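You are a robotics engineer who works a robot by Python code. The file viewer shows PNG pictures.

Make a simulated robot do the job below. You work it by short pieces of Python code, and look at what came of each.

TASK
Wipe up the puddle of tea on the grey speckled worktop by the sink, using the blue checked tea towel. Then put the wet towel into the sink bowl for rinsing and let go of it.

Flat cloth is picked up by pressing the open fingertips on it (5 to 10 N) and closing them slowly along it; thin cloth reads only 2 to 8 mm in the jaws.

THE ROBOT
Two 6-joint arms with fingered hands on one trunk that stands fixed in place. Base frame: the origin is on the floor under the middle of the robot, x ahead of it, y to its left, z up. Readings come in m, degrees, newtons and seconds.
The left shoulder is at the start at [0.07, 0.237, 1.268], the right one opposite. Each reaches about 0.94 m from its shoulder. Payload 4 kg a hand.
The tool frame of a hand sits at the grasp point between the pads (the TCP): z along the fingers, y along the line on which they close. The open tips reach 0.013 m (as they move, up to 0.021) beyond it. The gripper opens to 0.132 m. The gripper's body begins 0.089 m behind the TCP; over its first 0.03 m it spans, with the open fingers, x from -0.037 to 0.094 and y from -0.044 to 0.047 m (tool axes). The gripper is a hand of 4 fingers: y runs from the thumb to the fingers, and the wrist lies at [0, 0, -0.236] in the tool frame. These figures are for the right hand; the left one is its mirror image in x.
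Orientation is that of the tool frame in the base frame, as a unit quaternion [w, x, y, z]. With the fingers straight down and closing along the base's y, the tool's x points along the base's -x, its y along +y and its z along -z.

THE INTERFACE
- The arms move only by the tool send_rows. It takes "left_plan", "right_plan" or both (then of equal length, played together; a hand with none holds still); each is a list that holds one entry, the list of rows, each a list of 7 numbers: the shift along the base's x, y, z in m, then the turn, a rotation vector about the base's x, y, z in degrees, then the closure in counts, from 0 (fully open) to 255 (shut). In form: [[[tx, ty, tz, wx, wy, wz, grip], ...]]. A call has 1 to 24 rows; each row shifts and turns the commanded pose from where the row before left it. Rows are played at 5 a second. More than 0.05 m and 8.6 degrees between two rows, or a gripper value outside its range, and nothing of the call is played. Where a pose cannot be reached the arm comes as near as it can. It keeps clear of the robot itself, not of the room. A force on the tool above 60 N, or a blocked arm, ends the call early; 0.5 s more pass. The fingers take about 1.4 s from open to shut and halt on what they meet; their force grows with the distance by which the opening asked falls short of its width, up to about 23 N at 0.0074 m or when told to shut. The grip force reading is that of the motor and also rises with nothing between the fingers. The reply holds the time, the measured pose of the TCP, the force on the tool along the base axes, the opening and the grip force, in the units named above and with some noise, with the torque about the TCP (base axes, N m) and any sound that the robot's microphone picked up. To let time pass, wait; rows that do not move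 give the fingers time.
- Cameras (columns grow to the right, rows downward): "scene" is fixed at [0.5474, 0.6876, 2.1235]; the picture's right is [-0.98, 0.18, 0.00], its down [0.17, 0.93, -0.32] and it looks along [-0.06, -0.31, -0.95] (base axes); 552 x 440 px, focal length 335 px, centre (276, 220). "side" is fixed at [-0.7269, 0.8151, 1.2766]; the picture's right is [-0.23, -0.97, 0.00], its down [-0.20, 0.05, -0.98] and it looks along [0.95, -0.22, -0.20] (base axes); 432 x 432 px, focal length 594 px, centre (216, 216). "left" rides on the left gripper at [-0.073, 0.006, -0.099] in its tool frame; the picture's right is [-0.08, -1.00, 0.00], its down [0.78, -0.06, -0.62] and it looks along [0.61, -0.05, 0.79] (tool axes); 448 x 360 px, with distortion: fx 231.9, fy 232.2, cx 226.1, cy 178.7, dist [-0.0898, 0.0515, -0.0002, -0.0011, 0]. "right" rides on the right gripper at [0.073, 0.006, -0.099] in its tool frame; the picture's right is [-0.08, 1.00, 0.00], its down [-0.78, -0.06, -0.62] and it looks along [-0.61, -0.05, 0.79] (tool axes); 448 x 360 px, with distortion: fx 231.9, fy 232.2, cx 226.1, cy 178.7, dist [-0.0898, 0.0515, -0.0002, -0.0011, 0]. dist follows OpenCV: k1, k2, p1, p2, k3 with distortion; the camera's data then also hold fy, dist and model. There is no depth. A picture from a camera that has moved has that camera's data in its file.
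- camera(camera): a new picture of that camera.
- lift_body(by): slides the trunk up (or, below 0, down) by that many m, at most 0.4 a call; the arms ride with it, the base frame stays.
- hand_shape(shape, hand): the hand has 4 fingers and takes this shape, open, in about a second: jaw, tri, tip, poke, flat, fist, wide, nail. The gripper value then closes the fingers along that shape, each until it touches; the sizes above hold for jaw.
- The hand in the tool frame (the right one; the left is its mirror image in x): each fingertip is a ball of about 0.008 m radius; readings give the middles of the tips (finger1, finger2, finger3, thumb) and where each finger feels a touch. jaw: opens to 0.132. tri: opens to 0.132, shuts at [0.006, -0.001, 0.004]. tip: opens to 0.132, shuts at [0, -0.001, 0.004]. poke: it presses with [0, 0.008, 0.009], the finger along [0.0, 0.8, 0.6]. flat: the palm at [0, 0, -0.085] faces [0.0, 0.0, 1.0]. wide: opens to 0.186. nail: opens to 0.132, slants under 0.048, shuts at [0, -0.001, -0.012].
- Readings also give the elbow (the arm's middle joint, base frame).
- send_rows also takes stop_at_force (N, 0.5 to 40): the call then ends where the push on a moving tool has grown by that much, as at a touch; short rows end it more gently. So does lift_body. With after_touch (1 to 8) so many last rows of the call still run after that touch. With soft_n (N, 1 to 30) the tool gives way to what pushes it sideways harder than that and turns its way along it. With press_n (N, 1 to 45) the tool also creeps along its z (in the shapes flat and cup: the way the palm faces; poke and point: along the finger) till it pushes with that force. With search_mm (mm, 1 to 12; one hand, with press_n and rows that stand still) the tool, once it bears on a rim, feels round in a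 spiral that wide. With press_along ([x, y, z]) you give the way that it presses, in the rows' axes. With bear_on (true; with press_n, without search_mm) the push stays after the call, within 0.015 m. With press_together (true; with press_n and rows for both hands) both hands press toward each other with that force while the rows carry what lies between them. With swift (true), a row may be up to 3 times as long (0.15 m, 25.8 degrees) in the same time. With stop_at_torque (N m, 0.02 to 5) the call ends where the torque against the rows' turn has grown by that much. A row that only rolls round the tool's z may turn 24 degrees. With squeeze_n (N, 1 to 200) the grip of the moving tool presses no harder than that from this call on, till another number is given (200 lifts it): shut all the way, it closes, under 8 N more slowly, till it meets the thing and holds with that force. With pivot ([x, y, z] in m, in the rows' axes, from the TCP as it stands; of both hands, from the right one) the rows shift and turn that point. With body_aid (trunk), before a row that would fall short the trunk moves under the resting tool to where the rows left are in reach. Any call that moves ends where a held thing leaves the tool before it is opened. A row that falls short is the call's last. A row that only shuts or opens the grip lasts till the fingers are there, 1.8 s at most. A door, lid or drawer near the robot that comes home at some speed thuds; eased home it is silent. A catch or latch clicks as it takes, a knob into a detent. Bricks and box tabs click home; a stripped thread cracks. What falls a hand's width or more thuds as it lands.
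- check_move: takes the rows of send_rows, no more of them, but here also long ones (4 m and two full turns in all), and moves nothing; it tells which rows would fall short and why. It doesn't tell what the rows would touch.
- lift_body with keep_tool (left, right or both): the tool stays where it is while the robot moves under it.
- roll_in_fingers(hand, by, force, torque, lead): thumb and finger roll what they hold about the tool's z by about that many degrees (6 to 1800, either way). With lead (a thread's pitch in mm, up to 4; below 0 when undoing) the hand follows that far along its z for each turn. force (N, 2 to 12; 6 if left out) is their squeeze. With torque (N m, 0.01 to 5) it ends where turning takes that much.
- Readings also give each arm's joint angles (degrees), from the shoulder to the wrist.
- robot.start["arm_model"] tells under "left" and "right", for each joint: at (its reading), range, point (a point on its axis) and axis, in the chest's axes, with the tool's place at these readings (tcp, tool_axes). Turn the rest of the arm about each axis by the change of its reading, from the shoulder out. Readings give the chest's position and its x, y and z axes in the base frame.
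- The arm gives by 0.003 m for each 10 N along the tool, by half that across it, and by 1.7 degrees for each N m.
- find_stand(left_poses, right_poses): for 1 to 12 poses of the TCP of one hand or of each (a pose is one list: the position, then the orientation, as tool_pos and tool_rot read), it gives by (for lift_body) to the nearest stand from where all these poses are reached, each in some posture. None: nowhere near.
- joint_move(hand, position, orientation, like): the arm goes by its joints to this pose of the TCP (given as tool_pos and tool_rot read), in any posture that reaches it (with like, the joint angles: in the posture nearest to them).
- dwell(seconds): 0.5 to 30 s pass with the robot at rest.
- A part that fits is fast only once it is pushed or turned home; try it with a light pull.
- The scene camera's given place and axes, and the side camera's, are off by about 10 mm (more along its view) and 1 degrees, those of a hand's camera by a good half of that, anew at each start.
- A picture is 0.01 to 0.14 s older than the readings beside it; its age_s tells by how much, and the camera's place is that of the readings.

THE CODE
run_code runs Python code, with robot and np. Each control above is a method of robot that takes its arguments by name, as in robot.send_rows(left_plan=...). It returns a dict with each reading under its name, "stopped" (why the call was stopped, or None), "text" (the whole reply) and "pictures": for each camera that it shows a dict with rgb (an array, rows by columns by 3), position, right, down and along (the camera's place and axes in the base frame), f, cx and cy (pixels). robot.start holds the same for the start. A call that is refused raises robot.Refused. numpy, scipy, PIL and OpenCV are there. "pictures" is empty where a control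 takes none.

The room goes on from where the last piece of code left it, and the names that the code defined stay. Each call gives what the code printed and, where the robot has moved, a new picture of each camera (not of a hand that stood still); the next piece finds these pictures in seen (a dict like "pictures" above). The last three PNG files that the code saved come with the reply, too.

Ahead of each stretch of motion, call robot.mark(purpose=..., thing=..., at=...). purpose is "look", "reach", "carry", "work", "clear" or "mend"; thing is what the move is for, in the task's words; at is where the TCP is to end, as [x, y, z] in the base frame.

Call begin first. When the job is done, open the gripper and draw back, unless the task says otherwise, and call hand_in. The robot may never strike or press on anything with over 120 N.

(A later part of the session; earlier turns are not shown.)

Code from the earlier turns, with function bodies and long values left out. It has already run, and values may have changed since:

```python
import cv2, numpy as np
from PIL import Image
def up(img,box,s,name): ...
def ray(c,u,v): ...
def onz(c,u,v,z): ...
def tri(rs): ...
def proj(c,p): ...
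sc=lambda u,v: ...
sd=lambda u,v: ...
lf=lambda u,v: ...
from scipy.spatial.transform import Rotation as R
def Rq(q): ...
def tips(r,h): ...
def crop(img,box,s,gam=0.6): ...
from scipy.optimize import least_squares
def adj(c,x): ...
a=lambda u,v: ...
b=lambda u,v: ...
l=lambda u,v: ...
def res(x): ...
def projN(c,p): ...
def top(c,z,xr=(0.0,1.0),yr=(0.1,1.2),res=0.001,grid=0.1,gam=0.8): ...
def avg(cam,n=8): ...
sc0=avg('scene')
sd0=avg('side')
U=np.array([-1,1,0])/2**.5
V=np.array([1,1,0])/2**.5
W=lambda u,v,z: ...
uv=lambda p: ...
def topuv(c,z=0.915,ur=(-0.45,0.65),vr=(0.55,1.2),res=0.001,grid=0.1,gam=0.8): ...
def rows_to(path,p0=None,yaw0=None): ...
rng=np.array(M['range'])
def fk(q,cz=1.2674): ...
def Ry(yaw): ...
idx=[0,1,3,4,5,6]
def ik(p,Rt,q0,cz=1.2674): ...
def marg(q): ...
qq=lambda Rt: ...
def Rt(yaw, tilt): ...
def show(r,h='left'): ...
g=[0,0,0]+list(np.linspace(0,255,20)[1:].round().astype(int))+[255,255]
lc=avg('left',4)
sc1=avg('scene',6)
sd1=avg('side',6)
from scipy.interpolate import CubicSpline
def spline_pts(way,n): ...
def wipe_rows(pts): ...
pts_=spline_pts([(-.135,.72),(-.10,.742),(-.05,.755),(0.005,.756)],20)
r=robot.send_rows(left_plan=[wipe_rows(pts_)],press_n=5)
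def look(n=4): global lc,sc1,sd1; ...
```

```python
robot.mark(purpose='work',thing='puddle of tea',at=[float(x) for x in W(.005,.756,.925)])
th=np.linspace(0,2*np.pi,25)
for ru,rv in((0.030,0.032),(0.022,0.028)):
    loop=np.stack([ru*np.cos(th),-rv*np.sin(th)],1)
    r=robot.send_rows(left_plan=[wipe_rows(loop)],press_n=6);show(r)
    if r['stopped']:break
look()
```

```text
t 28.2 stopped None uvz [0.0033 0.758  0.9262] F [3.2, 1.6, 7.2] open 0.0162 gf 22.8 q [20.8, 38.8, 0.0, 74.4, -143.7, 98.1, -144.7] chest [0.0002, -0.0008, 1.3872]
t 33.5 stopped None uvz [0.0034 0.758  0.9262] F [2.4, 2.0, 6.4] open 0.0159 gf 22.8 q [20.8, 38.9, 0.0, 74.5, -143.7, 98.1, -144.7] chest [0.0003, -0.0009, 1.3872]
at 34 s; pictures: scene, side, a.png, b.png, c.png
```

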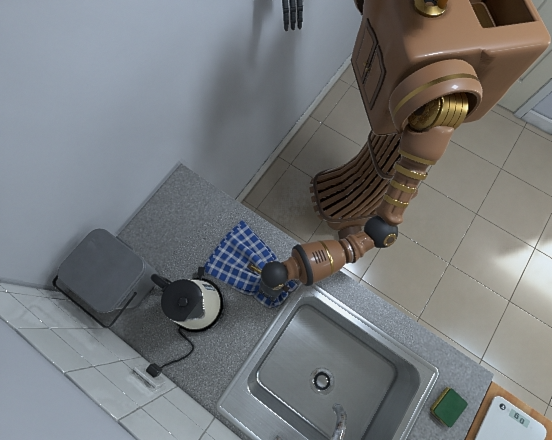

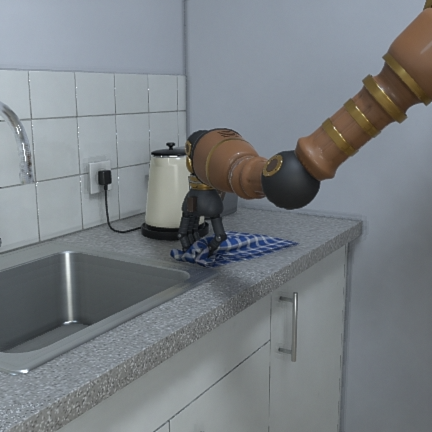

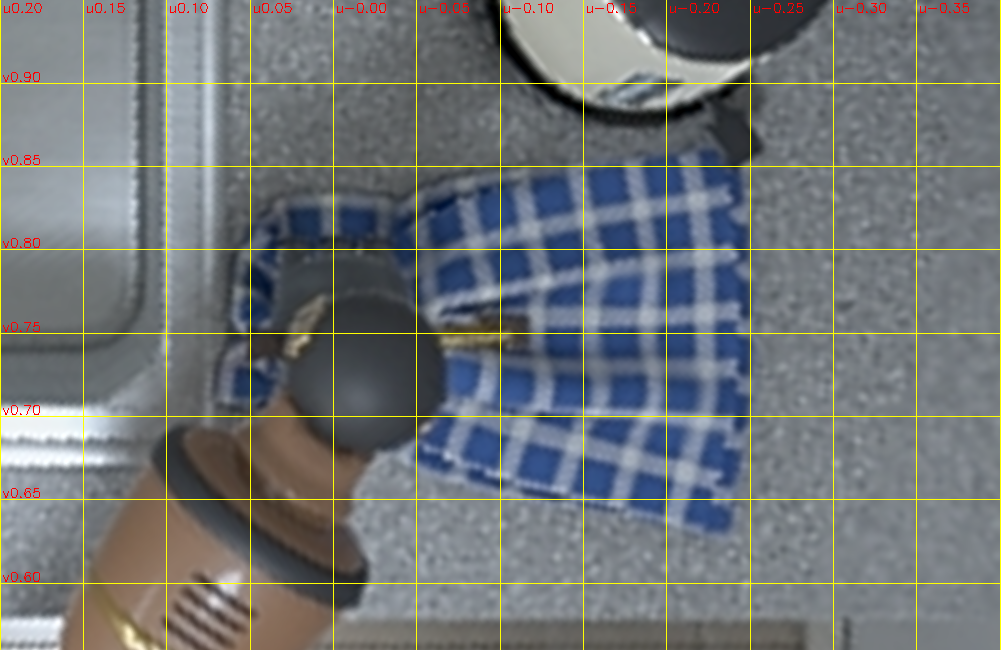

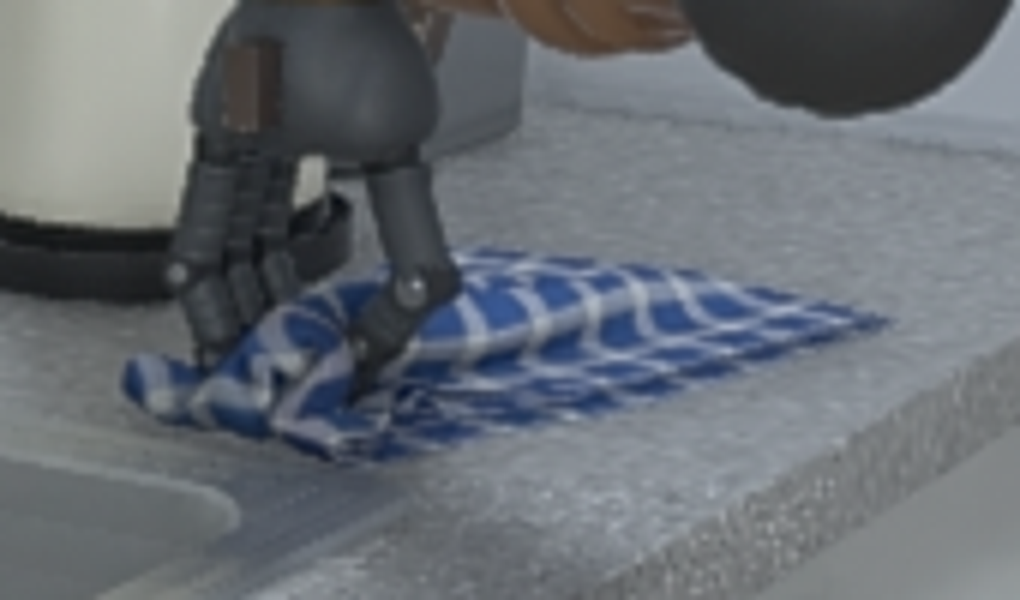

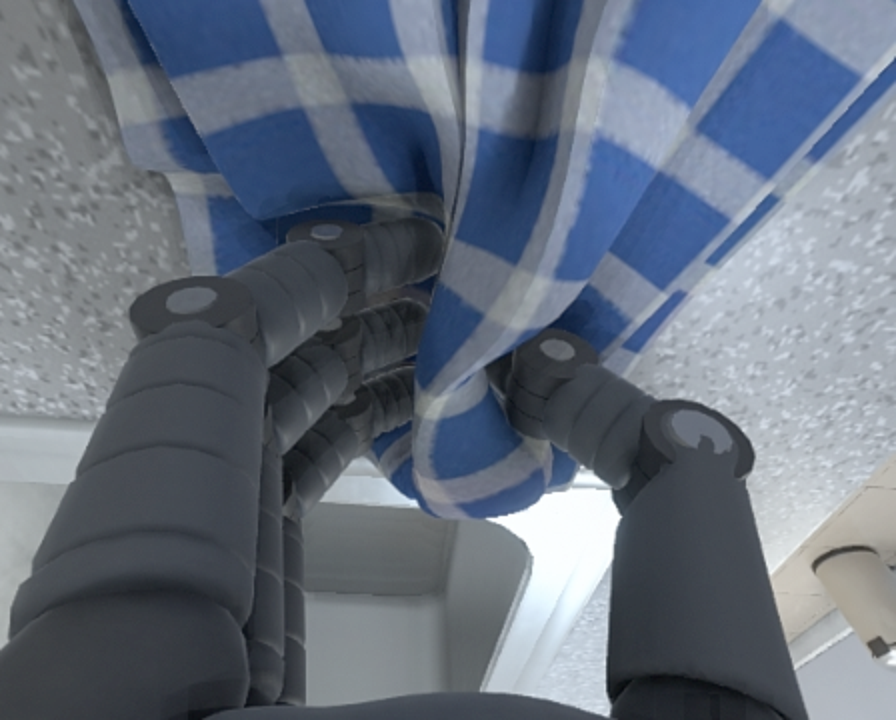

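```python
cz=1.387
Rnow=Rq(r['left_tool_rot']);pnow=np.array(r['left_tool_pos']);qnow=np.array(r['left_joint angles'])
def Ro(yaw,tu,tv): # fingers lean toward +u by tu, toward +v by tv
    rv=np.cross([0,0,-1],U)*np.radians(tu)+np.cross([0,0,-1],V)*np.radians(tv)
    return R.from_rotvec(rv)*Ry(yaw)
print(uv(Ro(-45,20,0).apply([0,0,1])))
q=qnow
for w in[(0.003,.758,.926,-45,0,0),(0.02,.765,1.0,-45,3,3),(0.06,.78,1.11,-42,10,9),(0.14,.80,1.21,-38,18,13),(.22,.81,1.22,-34,20,13),(.29,.82,1.20,-32,20,12),(.30,.83,1.1,-30,19,12),(.29,.83,1.0,-30,17,12),(.27,.84,.83,-30,12,10)]:
    q,e=ik(W(*w[:3]),Ro(*w[3:]),q,cz);J=fk(q,cz)[2];print(w,q.round(0),round(e,4),marg(q).round(0),'wrist',uv(J[5]).round(2),'elb',uv(J[3]).round(2))
```

```text
[ 0.342   0.     -0.9397]
(0.003, 0.758, 0.926, -45, 0, 0) [  21.   39.    0.   74. -144.   98. -145.] 0.0 17.0 wrist [0.   0.76 1.16] elb [0.18 0.47 1.14]
(0.02, 0.765, 1.0, -45, 3, 3) [  22.   44.    0.   83. -142.  106. -142.] 0.0 9.0 wrist [0.01 0.75 1.24] elb [0.2  0.48 1.16]
(0.06, 0.78, 1.11, -42, 10, 9) [  27.   51.    0.   90. -143.  117. -138.] 0.0 -2.0 wrist [0.02 0.74 1.34] elb [0.23 0.51 1.2 ]
(0.14, 0.8, 1.21, -38, 18, 13) [  31.   63.    0.   91. -143.  123. -141.] 0.0 -8.0 wrist [0.07 0.75 1.43] elb [0.26 0.52 1.26]
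(0.22, 0.81, 1.22, -34, 20, 13) [   8.   90.    0.   89. -114.  101. -129.] 0.0016 14.0 wrist [0.14 0.76 1.44] elb [0.35 0.49 1.39]
(0.29, 0.82, 1.2, -32, 20, 12) [   5.   90.    0.   77. -114.   98. -137.] 0.0234 17.0 wrist [0.2  0.8  1.42] elb [0.35 0.49 1.39]
(0.3, 0.83, 1.1, -30, 19, 12) [ -12.   90.    0.   74. -110.   80. -132.] 0.0167 35.0 wrist [0.21 0.8  1.32] elb [0.35 0.49 1.38]
(0.29, 0.83, 1.0, -30, 17, 12) [ -10.   77.    0.   74. -121.   75. -131.] 0.0 40.0 wrist [0.22 0.78 1.22] elb [0.35 0.48 1.31]
(0.27, 0.84, 0.83, -30, 12, 10) [  16.   50.    0.   41. -145.   66. -152.] 0.0 19.0 wrist [0.22 0.8  1.06] elb [0.24 0.48 1.17]
at 34 s; pictures: none, as the robot has not moved
```

```python
def best(p,q0,yawd):
    def f(x):
        q=np.zeros(7);q[idx]=x;a_,b_,_=fk(q,cz)
        rv=(R.from_matrix(b_)*Ry(yawd).inv()).as_rotvec()
        return np.r_[1000*(a_-p),rv*[1,1,2],0.004*(q[1]-60)]
    lo=(rng[:,0]+6)[idx];hi=(rng[:,1]-6)[idx].copy();hi[1]=76
    s=least_squares(f,np.clip(q0[idx],lo+.1,hi-.1),bounds=(lo,hi));q=np.zeros(7);q[idx]=s.x
    return q
q=qnow
for w in[(0.02,.765,1.0),(0.06,.78,1.11),(0.13,.80,1.19),(.2,.81,1.2),(.27,.82,1.19),(.30,.83,1.1),(.29,.83,1.0),(.28,.83,.9),(.27,.84,.83)]:
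    q=best(W(*w),q,-45);a_,b_,J=fk(q,cz);print(w,q.round(0),'tilt uv',np.degrees(np.arcsin(uv(b_[:,2])[:2])).round(0),'wrist',uv(J[5]).round(2),'elb',uv(J[3]).round(2))
```

```text
(0.02, 0.765, 1.0) [  22.   46.    0.   80. -136.  105. -142.] tilt uv [-1.  0.] wrist [0.02 0.76 1.24] elb [0.21 0.49 1.17]
(0.06, 0.78, 1.11) [  25.   59.    0.   85. -122.  109. -139.] tilt uv [-2.  2.] wrist [0.07 0.77 1.35] elb [0.26 0.51 1.23]
(0.13, 0.8, 1.19) [  26.   72.    0.   81. -111.  109. -144.] tilt uv [-3.  3.] wrist [0.14 0.79 1.43] elb [0.3  0.51 1.3 ]
(0.2, 0.81, 1.2) [  30.   76.    0.   40.  -77.  109. -166.] tilt uv [-43. -10.] wrist [0.36 0.85 1.37] elb [0.31 0.51 1.33]
(0.27, 0.82, 1.19) [  34.   76.    0.   13.  -64.  109. -166.] tilt uv [-65.   3.] wrist [0.48 0.81 1.29] elb [0.31 0.52 1.33]
(0.3, 0.83, 1.1) [  16.   76.    0.   57. -115.   99. -166.] tilt uv [ 5. -2.] wrist [0.28 0.84 1.34] elb [0.33 0.5  1.31]
(0.29, 0.83, 1.0) [   4.   72.    0.   57. -109.   82. -166.] tilt uv [2. 2.] wrist [0.28 0.82 1.24] elb [0.33 0.49 1.28]
(0.28, 0.83, 0.9) [   6.   61.    0.   52. -122.   73. -166.] tilt uv [4. 6.] wrist [0.27 0.8  1.13] elb [0.3  0.47 1.22]
(0.27, 0.84, 0.83) [  12.   52.    0.   43. -136.   63. -166.] tilt uv [ 7. 11.] wrist [0.24 0.79 1.06] elb [0.26 0.47 1.18]
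at 34 s; pictures: none, as the robot has not moved
```

```python
q=qnow
WAY=[(0.003,.758,.926,-45,0,0),(0.015,.763,1.0,-44,0,0),(0.055,.782,1.11,-40,-2,2),(0.125,.81,1.185,-34,-3,2),(.19,.83,1.185,-29,-3,1),(.25,.84,1.14,-25,-1,0),(.28,.84,1.06,-22,2,1),(.285,.84,.97,-21,4,4),(.28,.84,.9,-20,5,7),(.27,.84,.83,-20,6,10)]
for w in WAY:
    q,e=ik(W(*w[:3]),Ro(*w[3:]),q,cz);J=fk(q,cz)[2];print(w,q.round(0),round(e,4),marg(q).round(0),'wrist',uv(J[5]).round(2),'elb',uv(J[3]).round(2))
def rows6(P6,g):
    out=[];g=np.broadcast_to(g,len(P6)-1)
    for a_,b_,gg in zip(P6[:-1],P6[1:],g):
        out.append([*map(float,W(*b_[:3])-W(*a_[:3])),*map(float,np.degrees((Ro(*b_[3:])*Ro(*a_[3:]).inv()).as_rotvec())),int(gg)])
    return out
def path6(way,n,ease=True):
    way=np.array(way,float);d=np.r_[0,np.cumsum(np.linalg.norm(np.diff(way[:,:3],axis=0),axis=1))]
    t=np.linspace(0,1,n+1)
    if ease:t=0.35*t+0.65*(3*t**2-2*t**3)
    return CubicSpline(d,way,bc_type='natural')(t*d[-1])
print(robot.check_move(left_plan=[rows6(path6(WAY,24),255)])['text'])
```

```text
(0.003, 0.758, 0.926, -45, 0, 0) [  21.   39.    0.   74. -144.   98. -145.] 0.0 17.0 wrist [0.   0.76 1.16] elb [0.18 0.47 1.14]
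(0.015, 0.763, 1.0, -44, 0, 0) [  23.   45.    0.   80. -138.  106. -141.] 0.0 9.0 wrist [0.02 0.76 1.24] elb [0.2  0.49 1.16]
(0.055, 0.782, 1.11, -40, -2, 2) [  27.   57.    0.   84. -125.  111. -135.] 0.0 4.0 wrist [0.06 0.77 1.35] elb [0.25 0.51 1.23]
(0.125, 0.81, 1.185, -34, -3, 2) [  32.   67.    0.   77. -118.  113. -136.] 0.0 2.0 wrist [0.14 0.8  1.42] elb [0.28 0.52 1.28]
(0.19, 0.83, 1.185, -29, -3, 1) [  31.   72.    0.   68. -116.  110. -141.] 0.0 5.0 wrist [0.2  0.83 1.42] elb [0.3  0.52 1.31]
(0.25, 0.84, 1.14, -25, -1, 0) [  23.   75.    0.   60. -114.  103. -145.] 0.0 12.0 wrist [0.25 0.84 1.38] elb [0.32 0.51 1.31]
(0.28, 0.84, 1.06, -22, 2, 1) [  12.   74.    0.   57. -112.   91. -143.] 0.0 24.0 wrist [0.27 0.84 1.3 ] elb [0.32 0.5  1.3 ]
(0.285, 0.84, 0.97, -21, 4, 4) [   9.   67.    0.   54. -119.   81. -143.] 0.0 29.0 wrist [0.27 0.82 1.21] elb [0.31 0.49 1.25]
(0.28, 0.84, 0.9, -20, 5, 7) [  10.   60.    0.   50. -126.   73. -143.] 0.0 29.0 wrist [0.26 0.81 1.13] elb [0.29 0.48 1.21]
(0.27, 0.84, 0.83, -20, 6, 10) [  15.   52.    0.   40. -135.   64. -146.] 0.0 26.0 wrist [0.25 0.8  1.06] elb [0.25 0.48 1.18]
every row is in reach
left fingertips at the last pose, as now bent (base frame): [[0.427, 0.788, 0.826], [0.405, 0.797, 0.826], [0.383, 0.803, 0.826], [0.397, 0.773, 0.825]]
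at 34 s; pictures: scene, side
```

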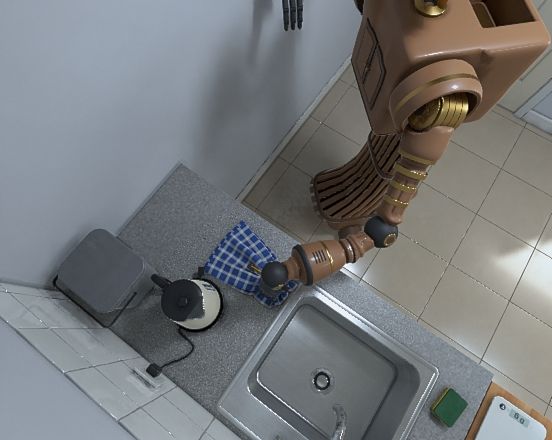

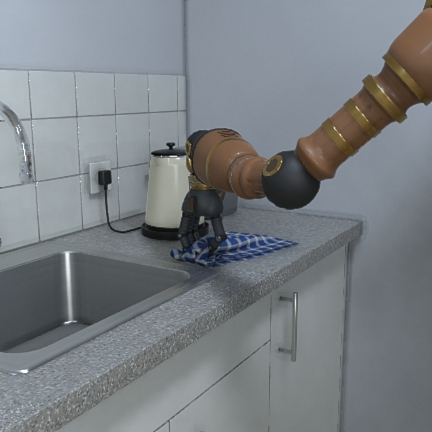

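```python
W1=[(0.003,.758,.926,-45,0,0),(0.015,.763,1.0,-44,0,0),(0.055,.782,1.105,-40,-2,2),(0.125,.807,1.175,-34,-3,2),(.19,.822,1.182,-29,-3,1)]
robot.mark(purpose='carry',thing='wet tea towel to the sink bowl',at=[float(x) for x in W(*W1[-1][:3])])
r=robot.send_rows(left_plan=[rows6(path6(W1,16),255)]);show(r)
def look2(n=6):
    global lc,sc1,sd1
    lc=avg('left',2);sc1=avg('scene',n);sd1=avg('side',n)
    Image.fromarray(topuv(sc1,.91,(-.30,.30),(.56,.95),.0006,None)).save('a.png')
    Image.fromarray(crop(sd1['rgb'],(20,100,300,330),4,0.8)).save('b.png')
look2()
```

```text
t 37.1 stopped None uvz [0.1912 0.82   1.1807] F [-0.9, 0.0, -1.2] open 0.0137 gf 22.6 q [23.7, 76.3, 0.0, 71.1, -108.3, 105.9, -137.6] chest [0.0001, 0.0008, 1.3864]
at 40 s; pictures: scene, left, side, a.png, b.png
```

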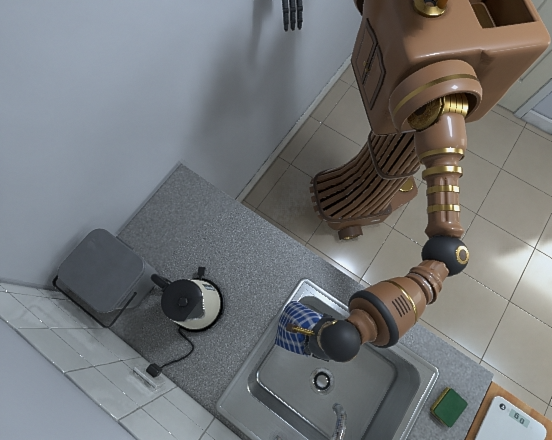

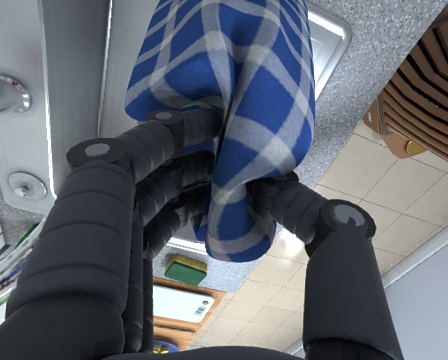

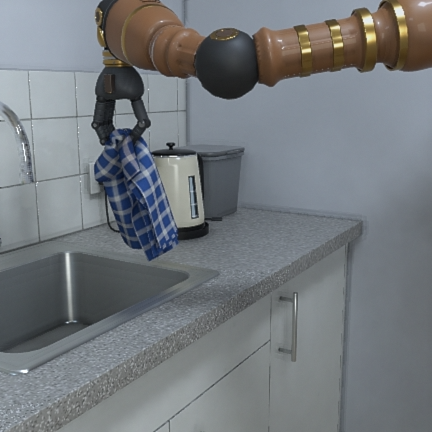

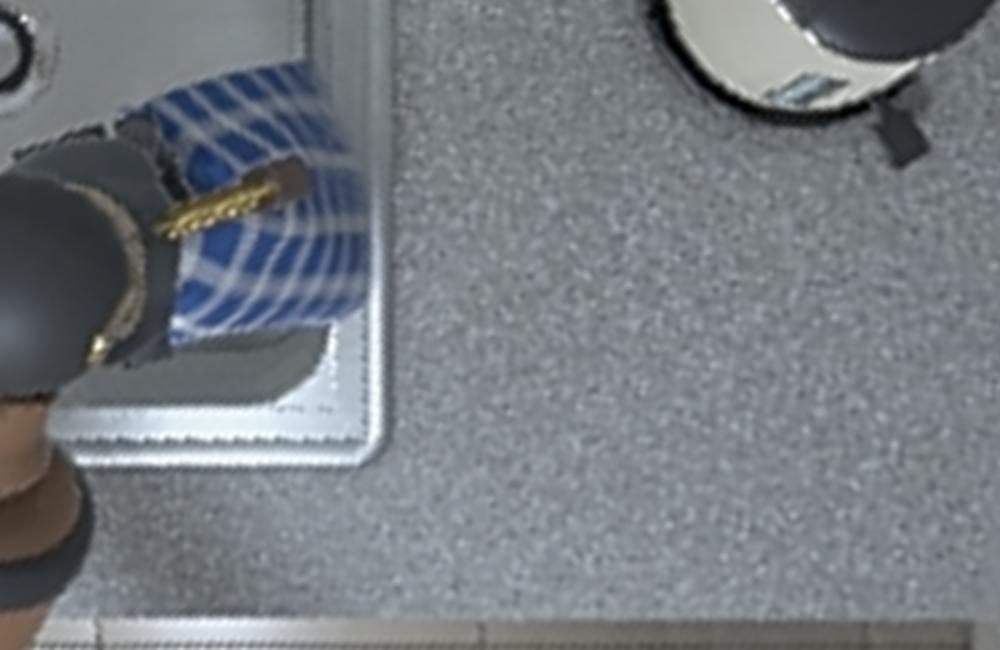

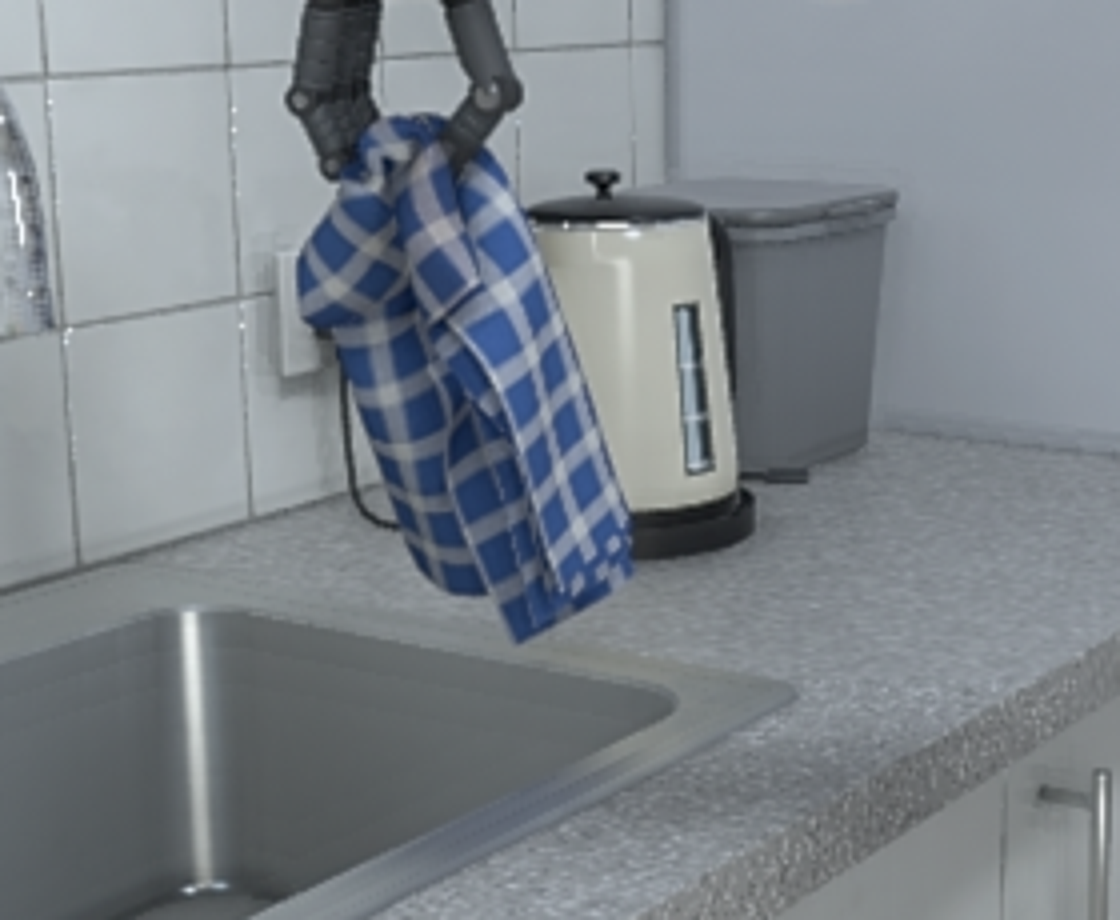

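```python
sc2=avg('scene',12);sd2=avg('side',12)
def yel(c):
    t=topuv(c,.91,(-.30,.15),(.58,.92),.001,None,1.0).astype(float)
    y=cv2.GaussianBlur(((t[...,0]+t[...,1])/2-t[...,2])/(t.mean(2)+10),(0,0),2)
    y-=np.median(y);return np.clip(128+y*500,0,255).astype(np.uint8)
Image.fromarray(np.vstack([np.hstack([yel(sc0),yel(sc2)]),np.hstack([yel(sd0),yel(sd2)])])).save('a.png')
Image.fromarray(np.hstack([crop(sc0['rgb'],(240,250,310,320),8,.8),crop(sc2['rgb'],(240,250,310,320),8,.8)])).save('b.png')
Image.fromarray(crop(sd2['rgb'],(150,220,300,300),7,.9)).save('c.png')
```

```text
at 40 s; pictures: a.png, b.png, c.png
```

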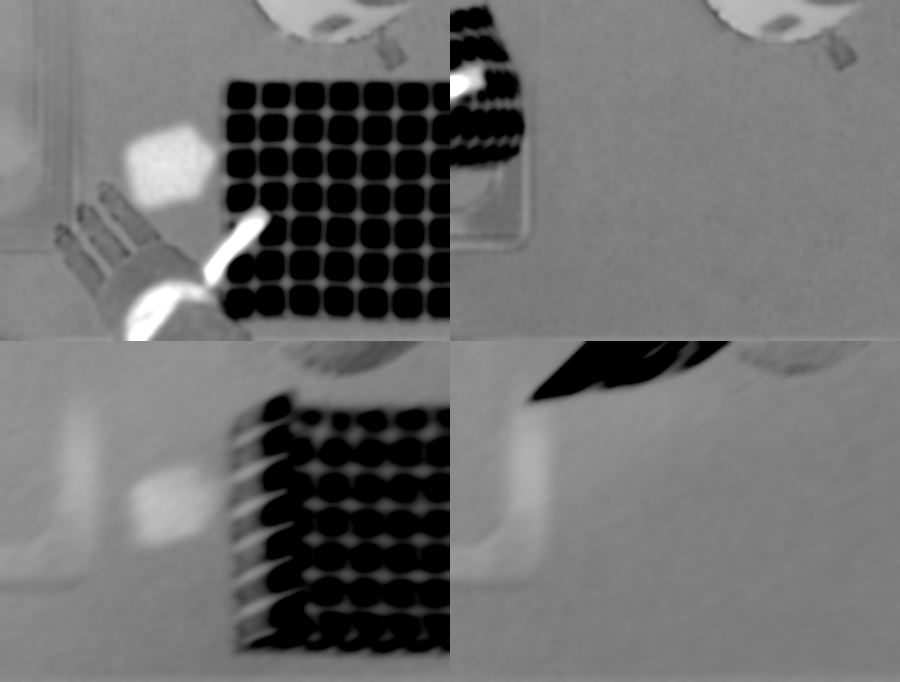

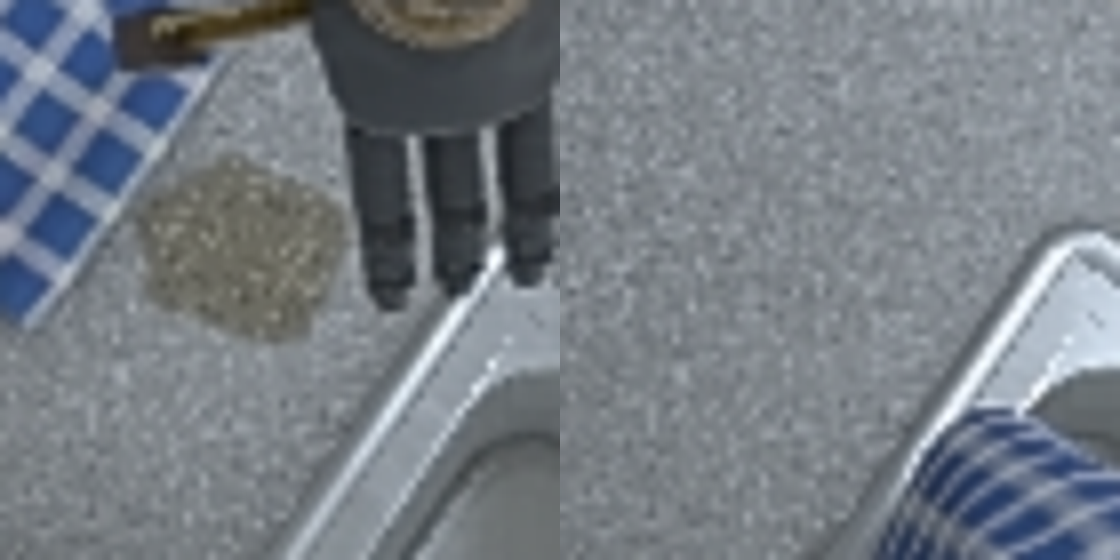

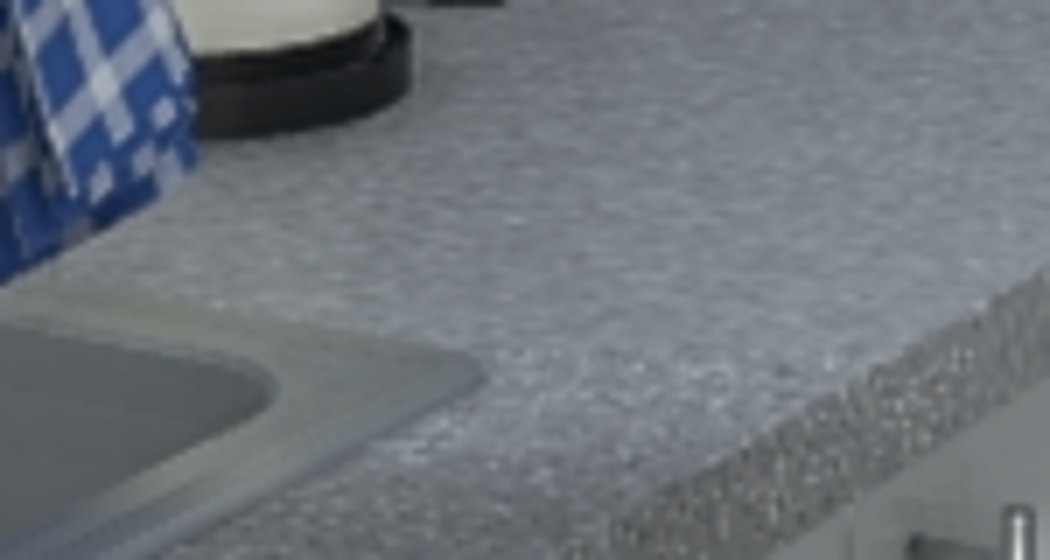

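```python
W2=[(.19,.822,1.182,-29,-3,1),(.245,.832,1.15,-26,0,0),(.28,.838,1.075,-23,3,1),(.295,.84,.98,-22,6,4),(.31,.843,.9,-22,9,7),(.32,.848,.825,-22,12,10)]
q=np.array(r['left_joint angles'])
for w in path6(W2,12,False):
    q,e=ik(W(*w[:3]),Ro(*w[3:]),q,cz);a_,b_,J=fk(q,cz)
    seg=[a_-b_[:,2]*s_ for s_ in np.linspace(0,.236,12)]
    dt=min(np.linalg.norm(uv(p)-[.334,.938,max(1.116,p[2])]) for p in seg)
    print(w[:3],q.round(0),round(e,4),marg(q).round(0),'wrist',uv(J[5]).round(2),'elb',uv(J[3]).round(2),'tap',round(dt,3))
print(robot.check_move(left_plan=[rows6(path6(W2,18),255)])['text'])
```

```text
[0.19  0.822 1.182] [  25.   75.    0.   71. -110.  107. -138.] 0.0 8.0 wrist [0.2  0.82 1.42] elb [0.32 0.51 1.32] tap 0.178
[0.2206 0.8276 1.1676] [  23.   77.    0.   67. -110.  105. -141.] 0.0 10.0 wrist [0.23 0.83 1.4 ] elb [0.32 0.51 1.32] tap 0.155
[0.2466 0.8323 1.1483] [  20.   77.    0.   63. -110.  102. -142.] 0.0 13.0 wrist [0.25 0.83 1.38] elb [0.32 0.5  1.32] tap 0.137
[0.2648 0.8355 1.1211] [  16.   77.    0.   61. -110.   98. -143.] 0.0 17.0 wrist [0.26 0.83 1.36] elb [0.33 0.5  1.32] tap 0.124
[0.2766 0.8375 1.0888] [  12.   76.    0.   60. -111.   94. -143.] 0.0 21.0 wrist [0.27 0.83 1.32] elb [0.33 0.5  1.31] tap 0.117
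[0.2839 0.8386 1.0554] [  10.   74.    0.   59. -112.   90. -143.] 0.0 25.0 wrist [0.27 0.83 1.29] elb [0.33 0.49 1.3 ] tap 0.115
[0.289  0.8392 1.0223] [   8.   72.    0.   58. -115.   86. -143.] 0.0 29.0 wrist [0.27 0.83 1.26] elb [0.33 0.49 1.28] tap 0.115
[0.2935 0.8398 0.9896] [   8.   69.    0.   56. -118.   83. -143.] 0.0 29.0 wrist [0.27 0.82 1.22] elb [0.32 0.49 1.27] tap 0.118
[0.2991 0.8406 0.9568] [   8.   66.    0.   54. -122.   79. -144.] 0.0 28.0 wrist [0.27 0.82 1.19] elb [0.31 0.48 1.25] tap 0.122
[0.3056 0.8418 0.924 ] [   9.   62.    0.   50. -127.   76. -145.] 0.0 27.0 wrist [0.27 0.82 1.16] elb [0.3  0.48 1.23] tap 0.128
[0.3115 0.8435 0.8911] [  12.   59.    0.   45. -132.   72. -147.] 0.0 25.0 wrist [0.27 0.81 1.12] elb [0.29 0.48 1.21] tap 0.135
[0.3161 0.8456 0.8581] [  16.   55.    0.   38. -137.   67. -150.] 0.0 22.0 wrist [0.27 0.81 1.09] elb [0.26 0.49 1.2 ] tap 0.145
[0.32  0.848 0.825] [  23.   51.    0.   27. -144.   60. -154.] 0.0 18.0 wrist [0.27 0.81 1.05] elb [0.23 0.5  1.19] tap 0.158
every row is in reach
left fingertips at the last pose, as now bent (base frame): [[0.397, 0.829, 0.818], [0.376, 0.838, 0.822], [0.354, 0.844, 0.824], [0.367, 0.815, 0.818]]
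at 40 s; pictures: scene, side
```

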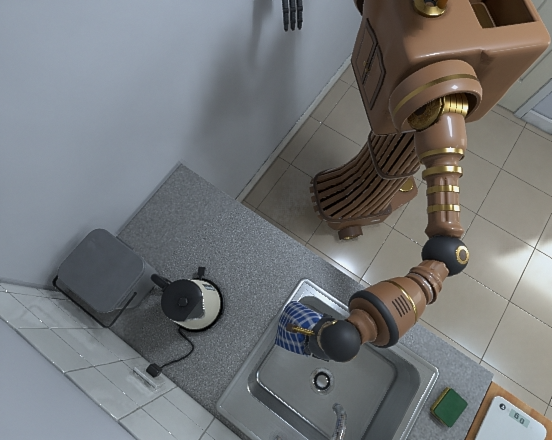

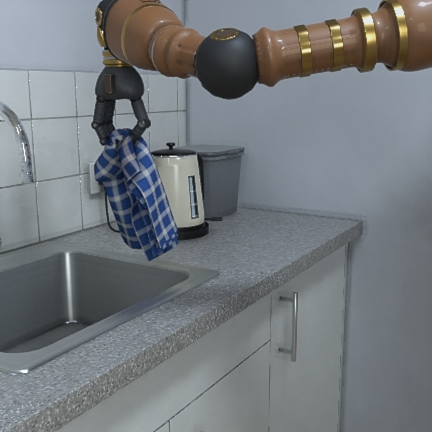

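```python
W2[-1]=(.315,.843,.818,-22,12,10)
robot.mark(purpose='carry',thing='wet tea towel into the sink bowl',at=[float(x) for x in W(*W2[-1][:3])])
r=robot.send_rows(left_plan=[rows6(path6(W2,18),255)]);show(r)
sc1=avg('scene',3);Image.fromarray(topuv(sc1,.8,(0,.65),(.6,1.15),.0007,.1)).save('a.png')
```

```text
t 44.4 stopped None uvz [0.3152 0.8414 0.8162] F [-1.5, -0.3, -0.6] open 0.0135 gf 23.1 q [20.5, 50.4, 0.0, 28.8, -143.0, 59.8, -152.6] chest [0.0005, 0.0005, 1.3865]
at 44 s; pictures: scene, left, side, a.png
```

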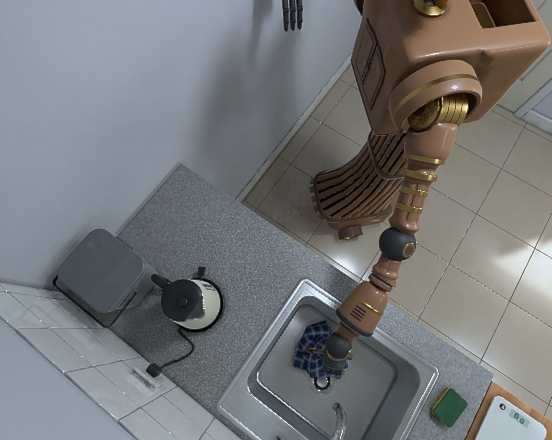

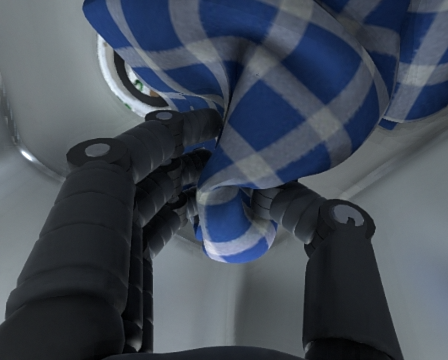

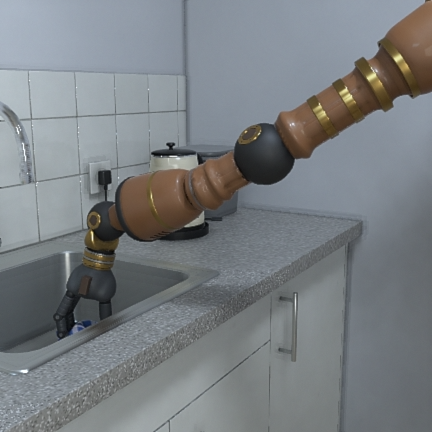

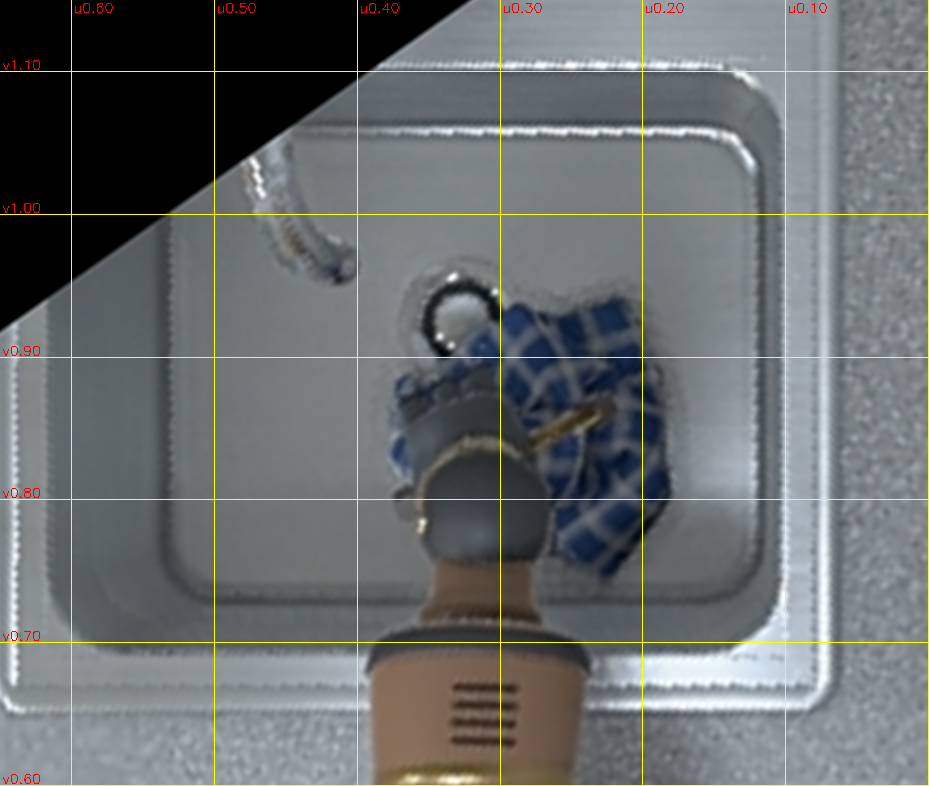

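```python
W3=[W2[-1],(.285,.832,.915,-23,8,7),(.225,.81,1.015,-26,3,3),(.15,.785,1.08,-30,0,0)]
rows=[[0,0,0,0,0,0,140],[0,0,0,0,0,0,40]]+rows6(path6(W3,14),0)
q=np.array(r['left_joint angles'])
for w in W3:
    q,e=ik(W(*w[:3]),Ro(*w[3:]),q,cz);print(q.round(0),round(e,4))
c=robot.check_move(left_plan=[rows])['text'];print(c)
if c.startswith('every row'):
    robot.mark(purpose='clear',thing='wet tea towel in the sink bowl',at=[float(x) for x in W(*W3[-1][:3])])
    r=robot.send_rows(left_plan=[rows]);show(r);print(r['text'][-300:])
    sc3=avg('scene',8);sd3=avg('side',4)
    Image.fromarray(topuv(sc3,.91,(-.45,.65),(.55,1.2),.001,None)).save('a.png')
```

```text
[  21.   50.    0.   29. -143.   60. -152.] 0.0
[   5.   62.    0.   56. -126.   75. -141.] 0.0
[  -1.   75.    0.   72. -108.   83. -133.] 0.0
[   9.   73.    0.   81. -108.   96. -129.] 0.0
every row is in reach
left fingertips at the last pose, as now bent (base frame): [[0.473, 0.66, 1.073], [0.454, 0.673, 1.072], [0.432, 0.682, 1.073], [0.441, 0.651, 1.076]]
t 49.5 stopped None uvz [0.1514 0.7817 1.0773] F [-0.5, 0.2, -0.1] open 0.1321 gf 0.0 q [7.0, 74.4, 0.0, 81.7, -106.6, 94.9, -128.1] chest [-0.0, 0.0004, 1.3864]
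0, 0.0, 141.7, 114.2, -70.7, -44.0]
right_elbow: [0.0833, -0.5469, 1.5691]
left joints allow a turn about the tool's z of: [40.0, -300.0]
trunk travel left (down, up): [-0.869, 0.071]
chest position: [-0.0, 0.0004, 1.3864]
chest axes: [[1.0, 0.0001, -0.0001], [-0.0001, 1.0, 0.0], [0.0001, 0.0, 1.0]]
at 49 s; pictures: scene, left, side, a.png
```

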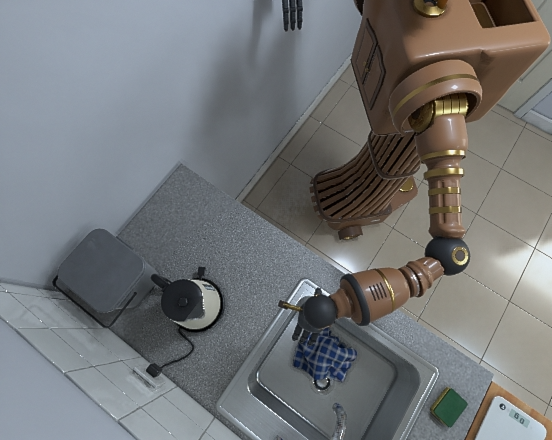

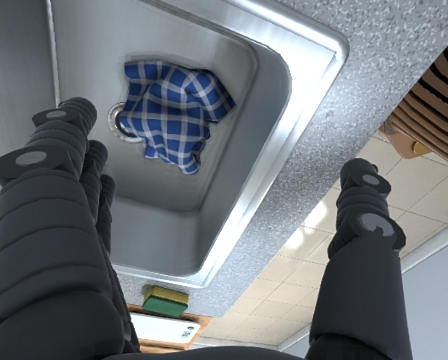

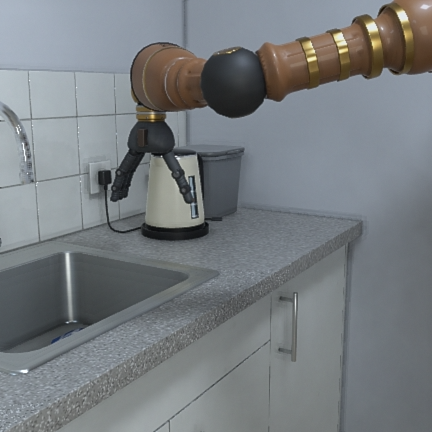

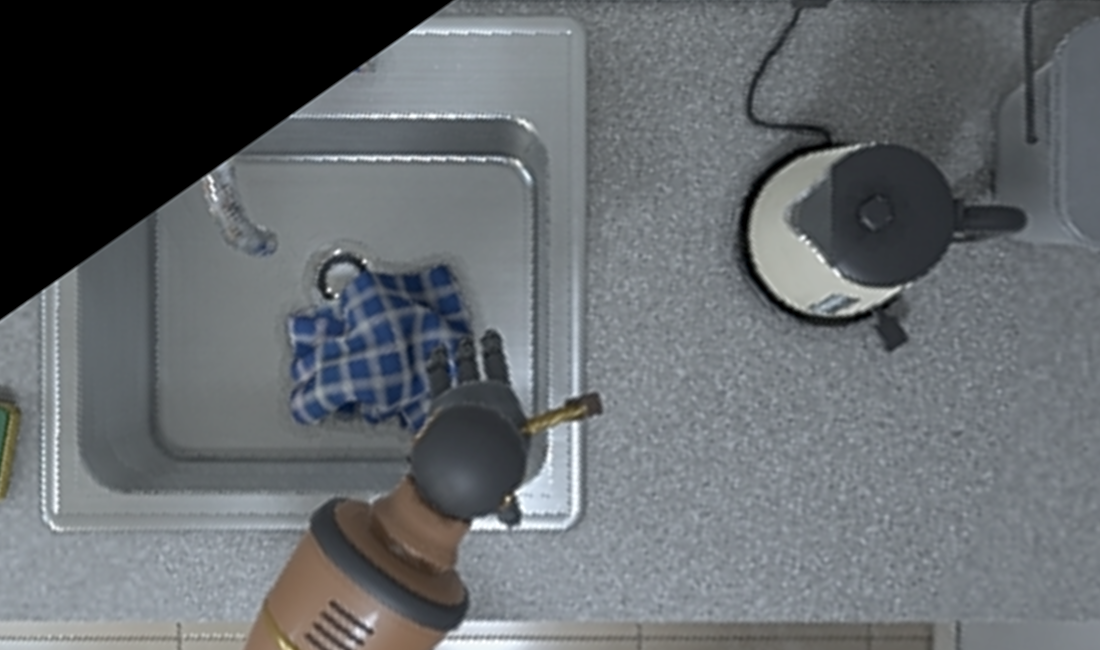

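Request:
hand_in()

```text
Handed in.
```

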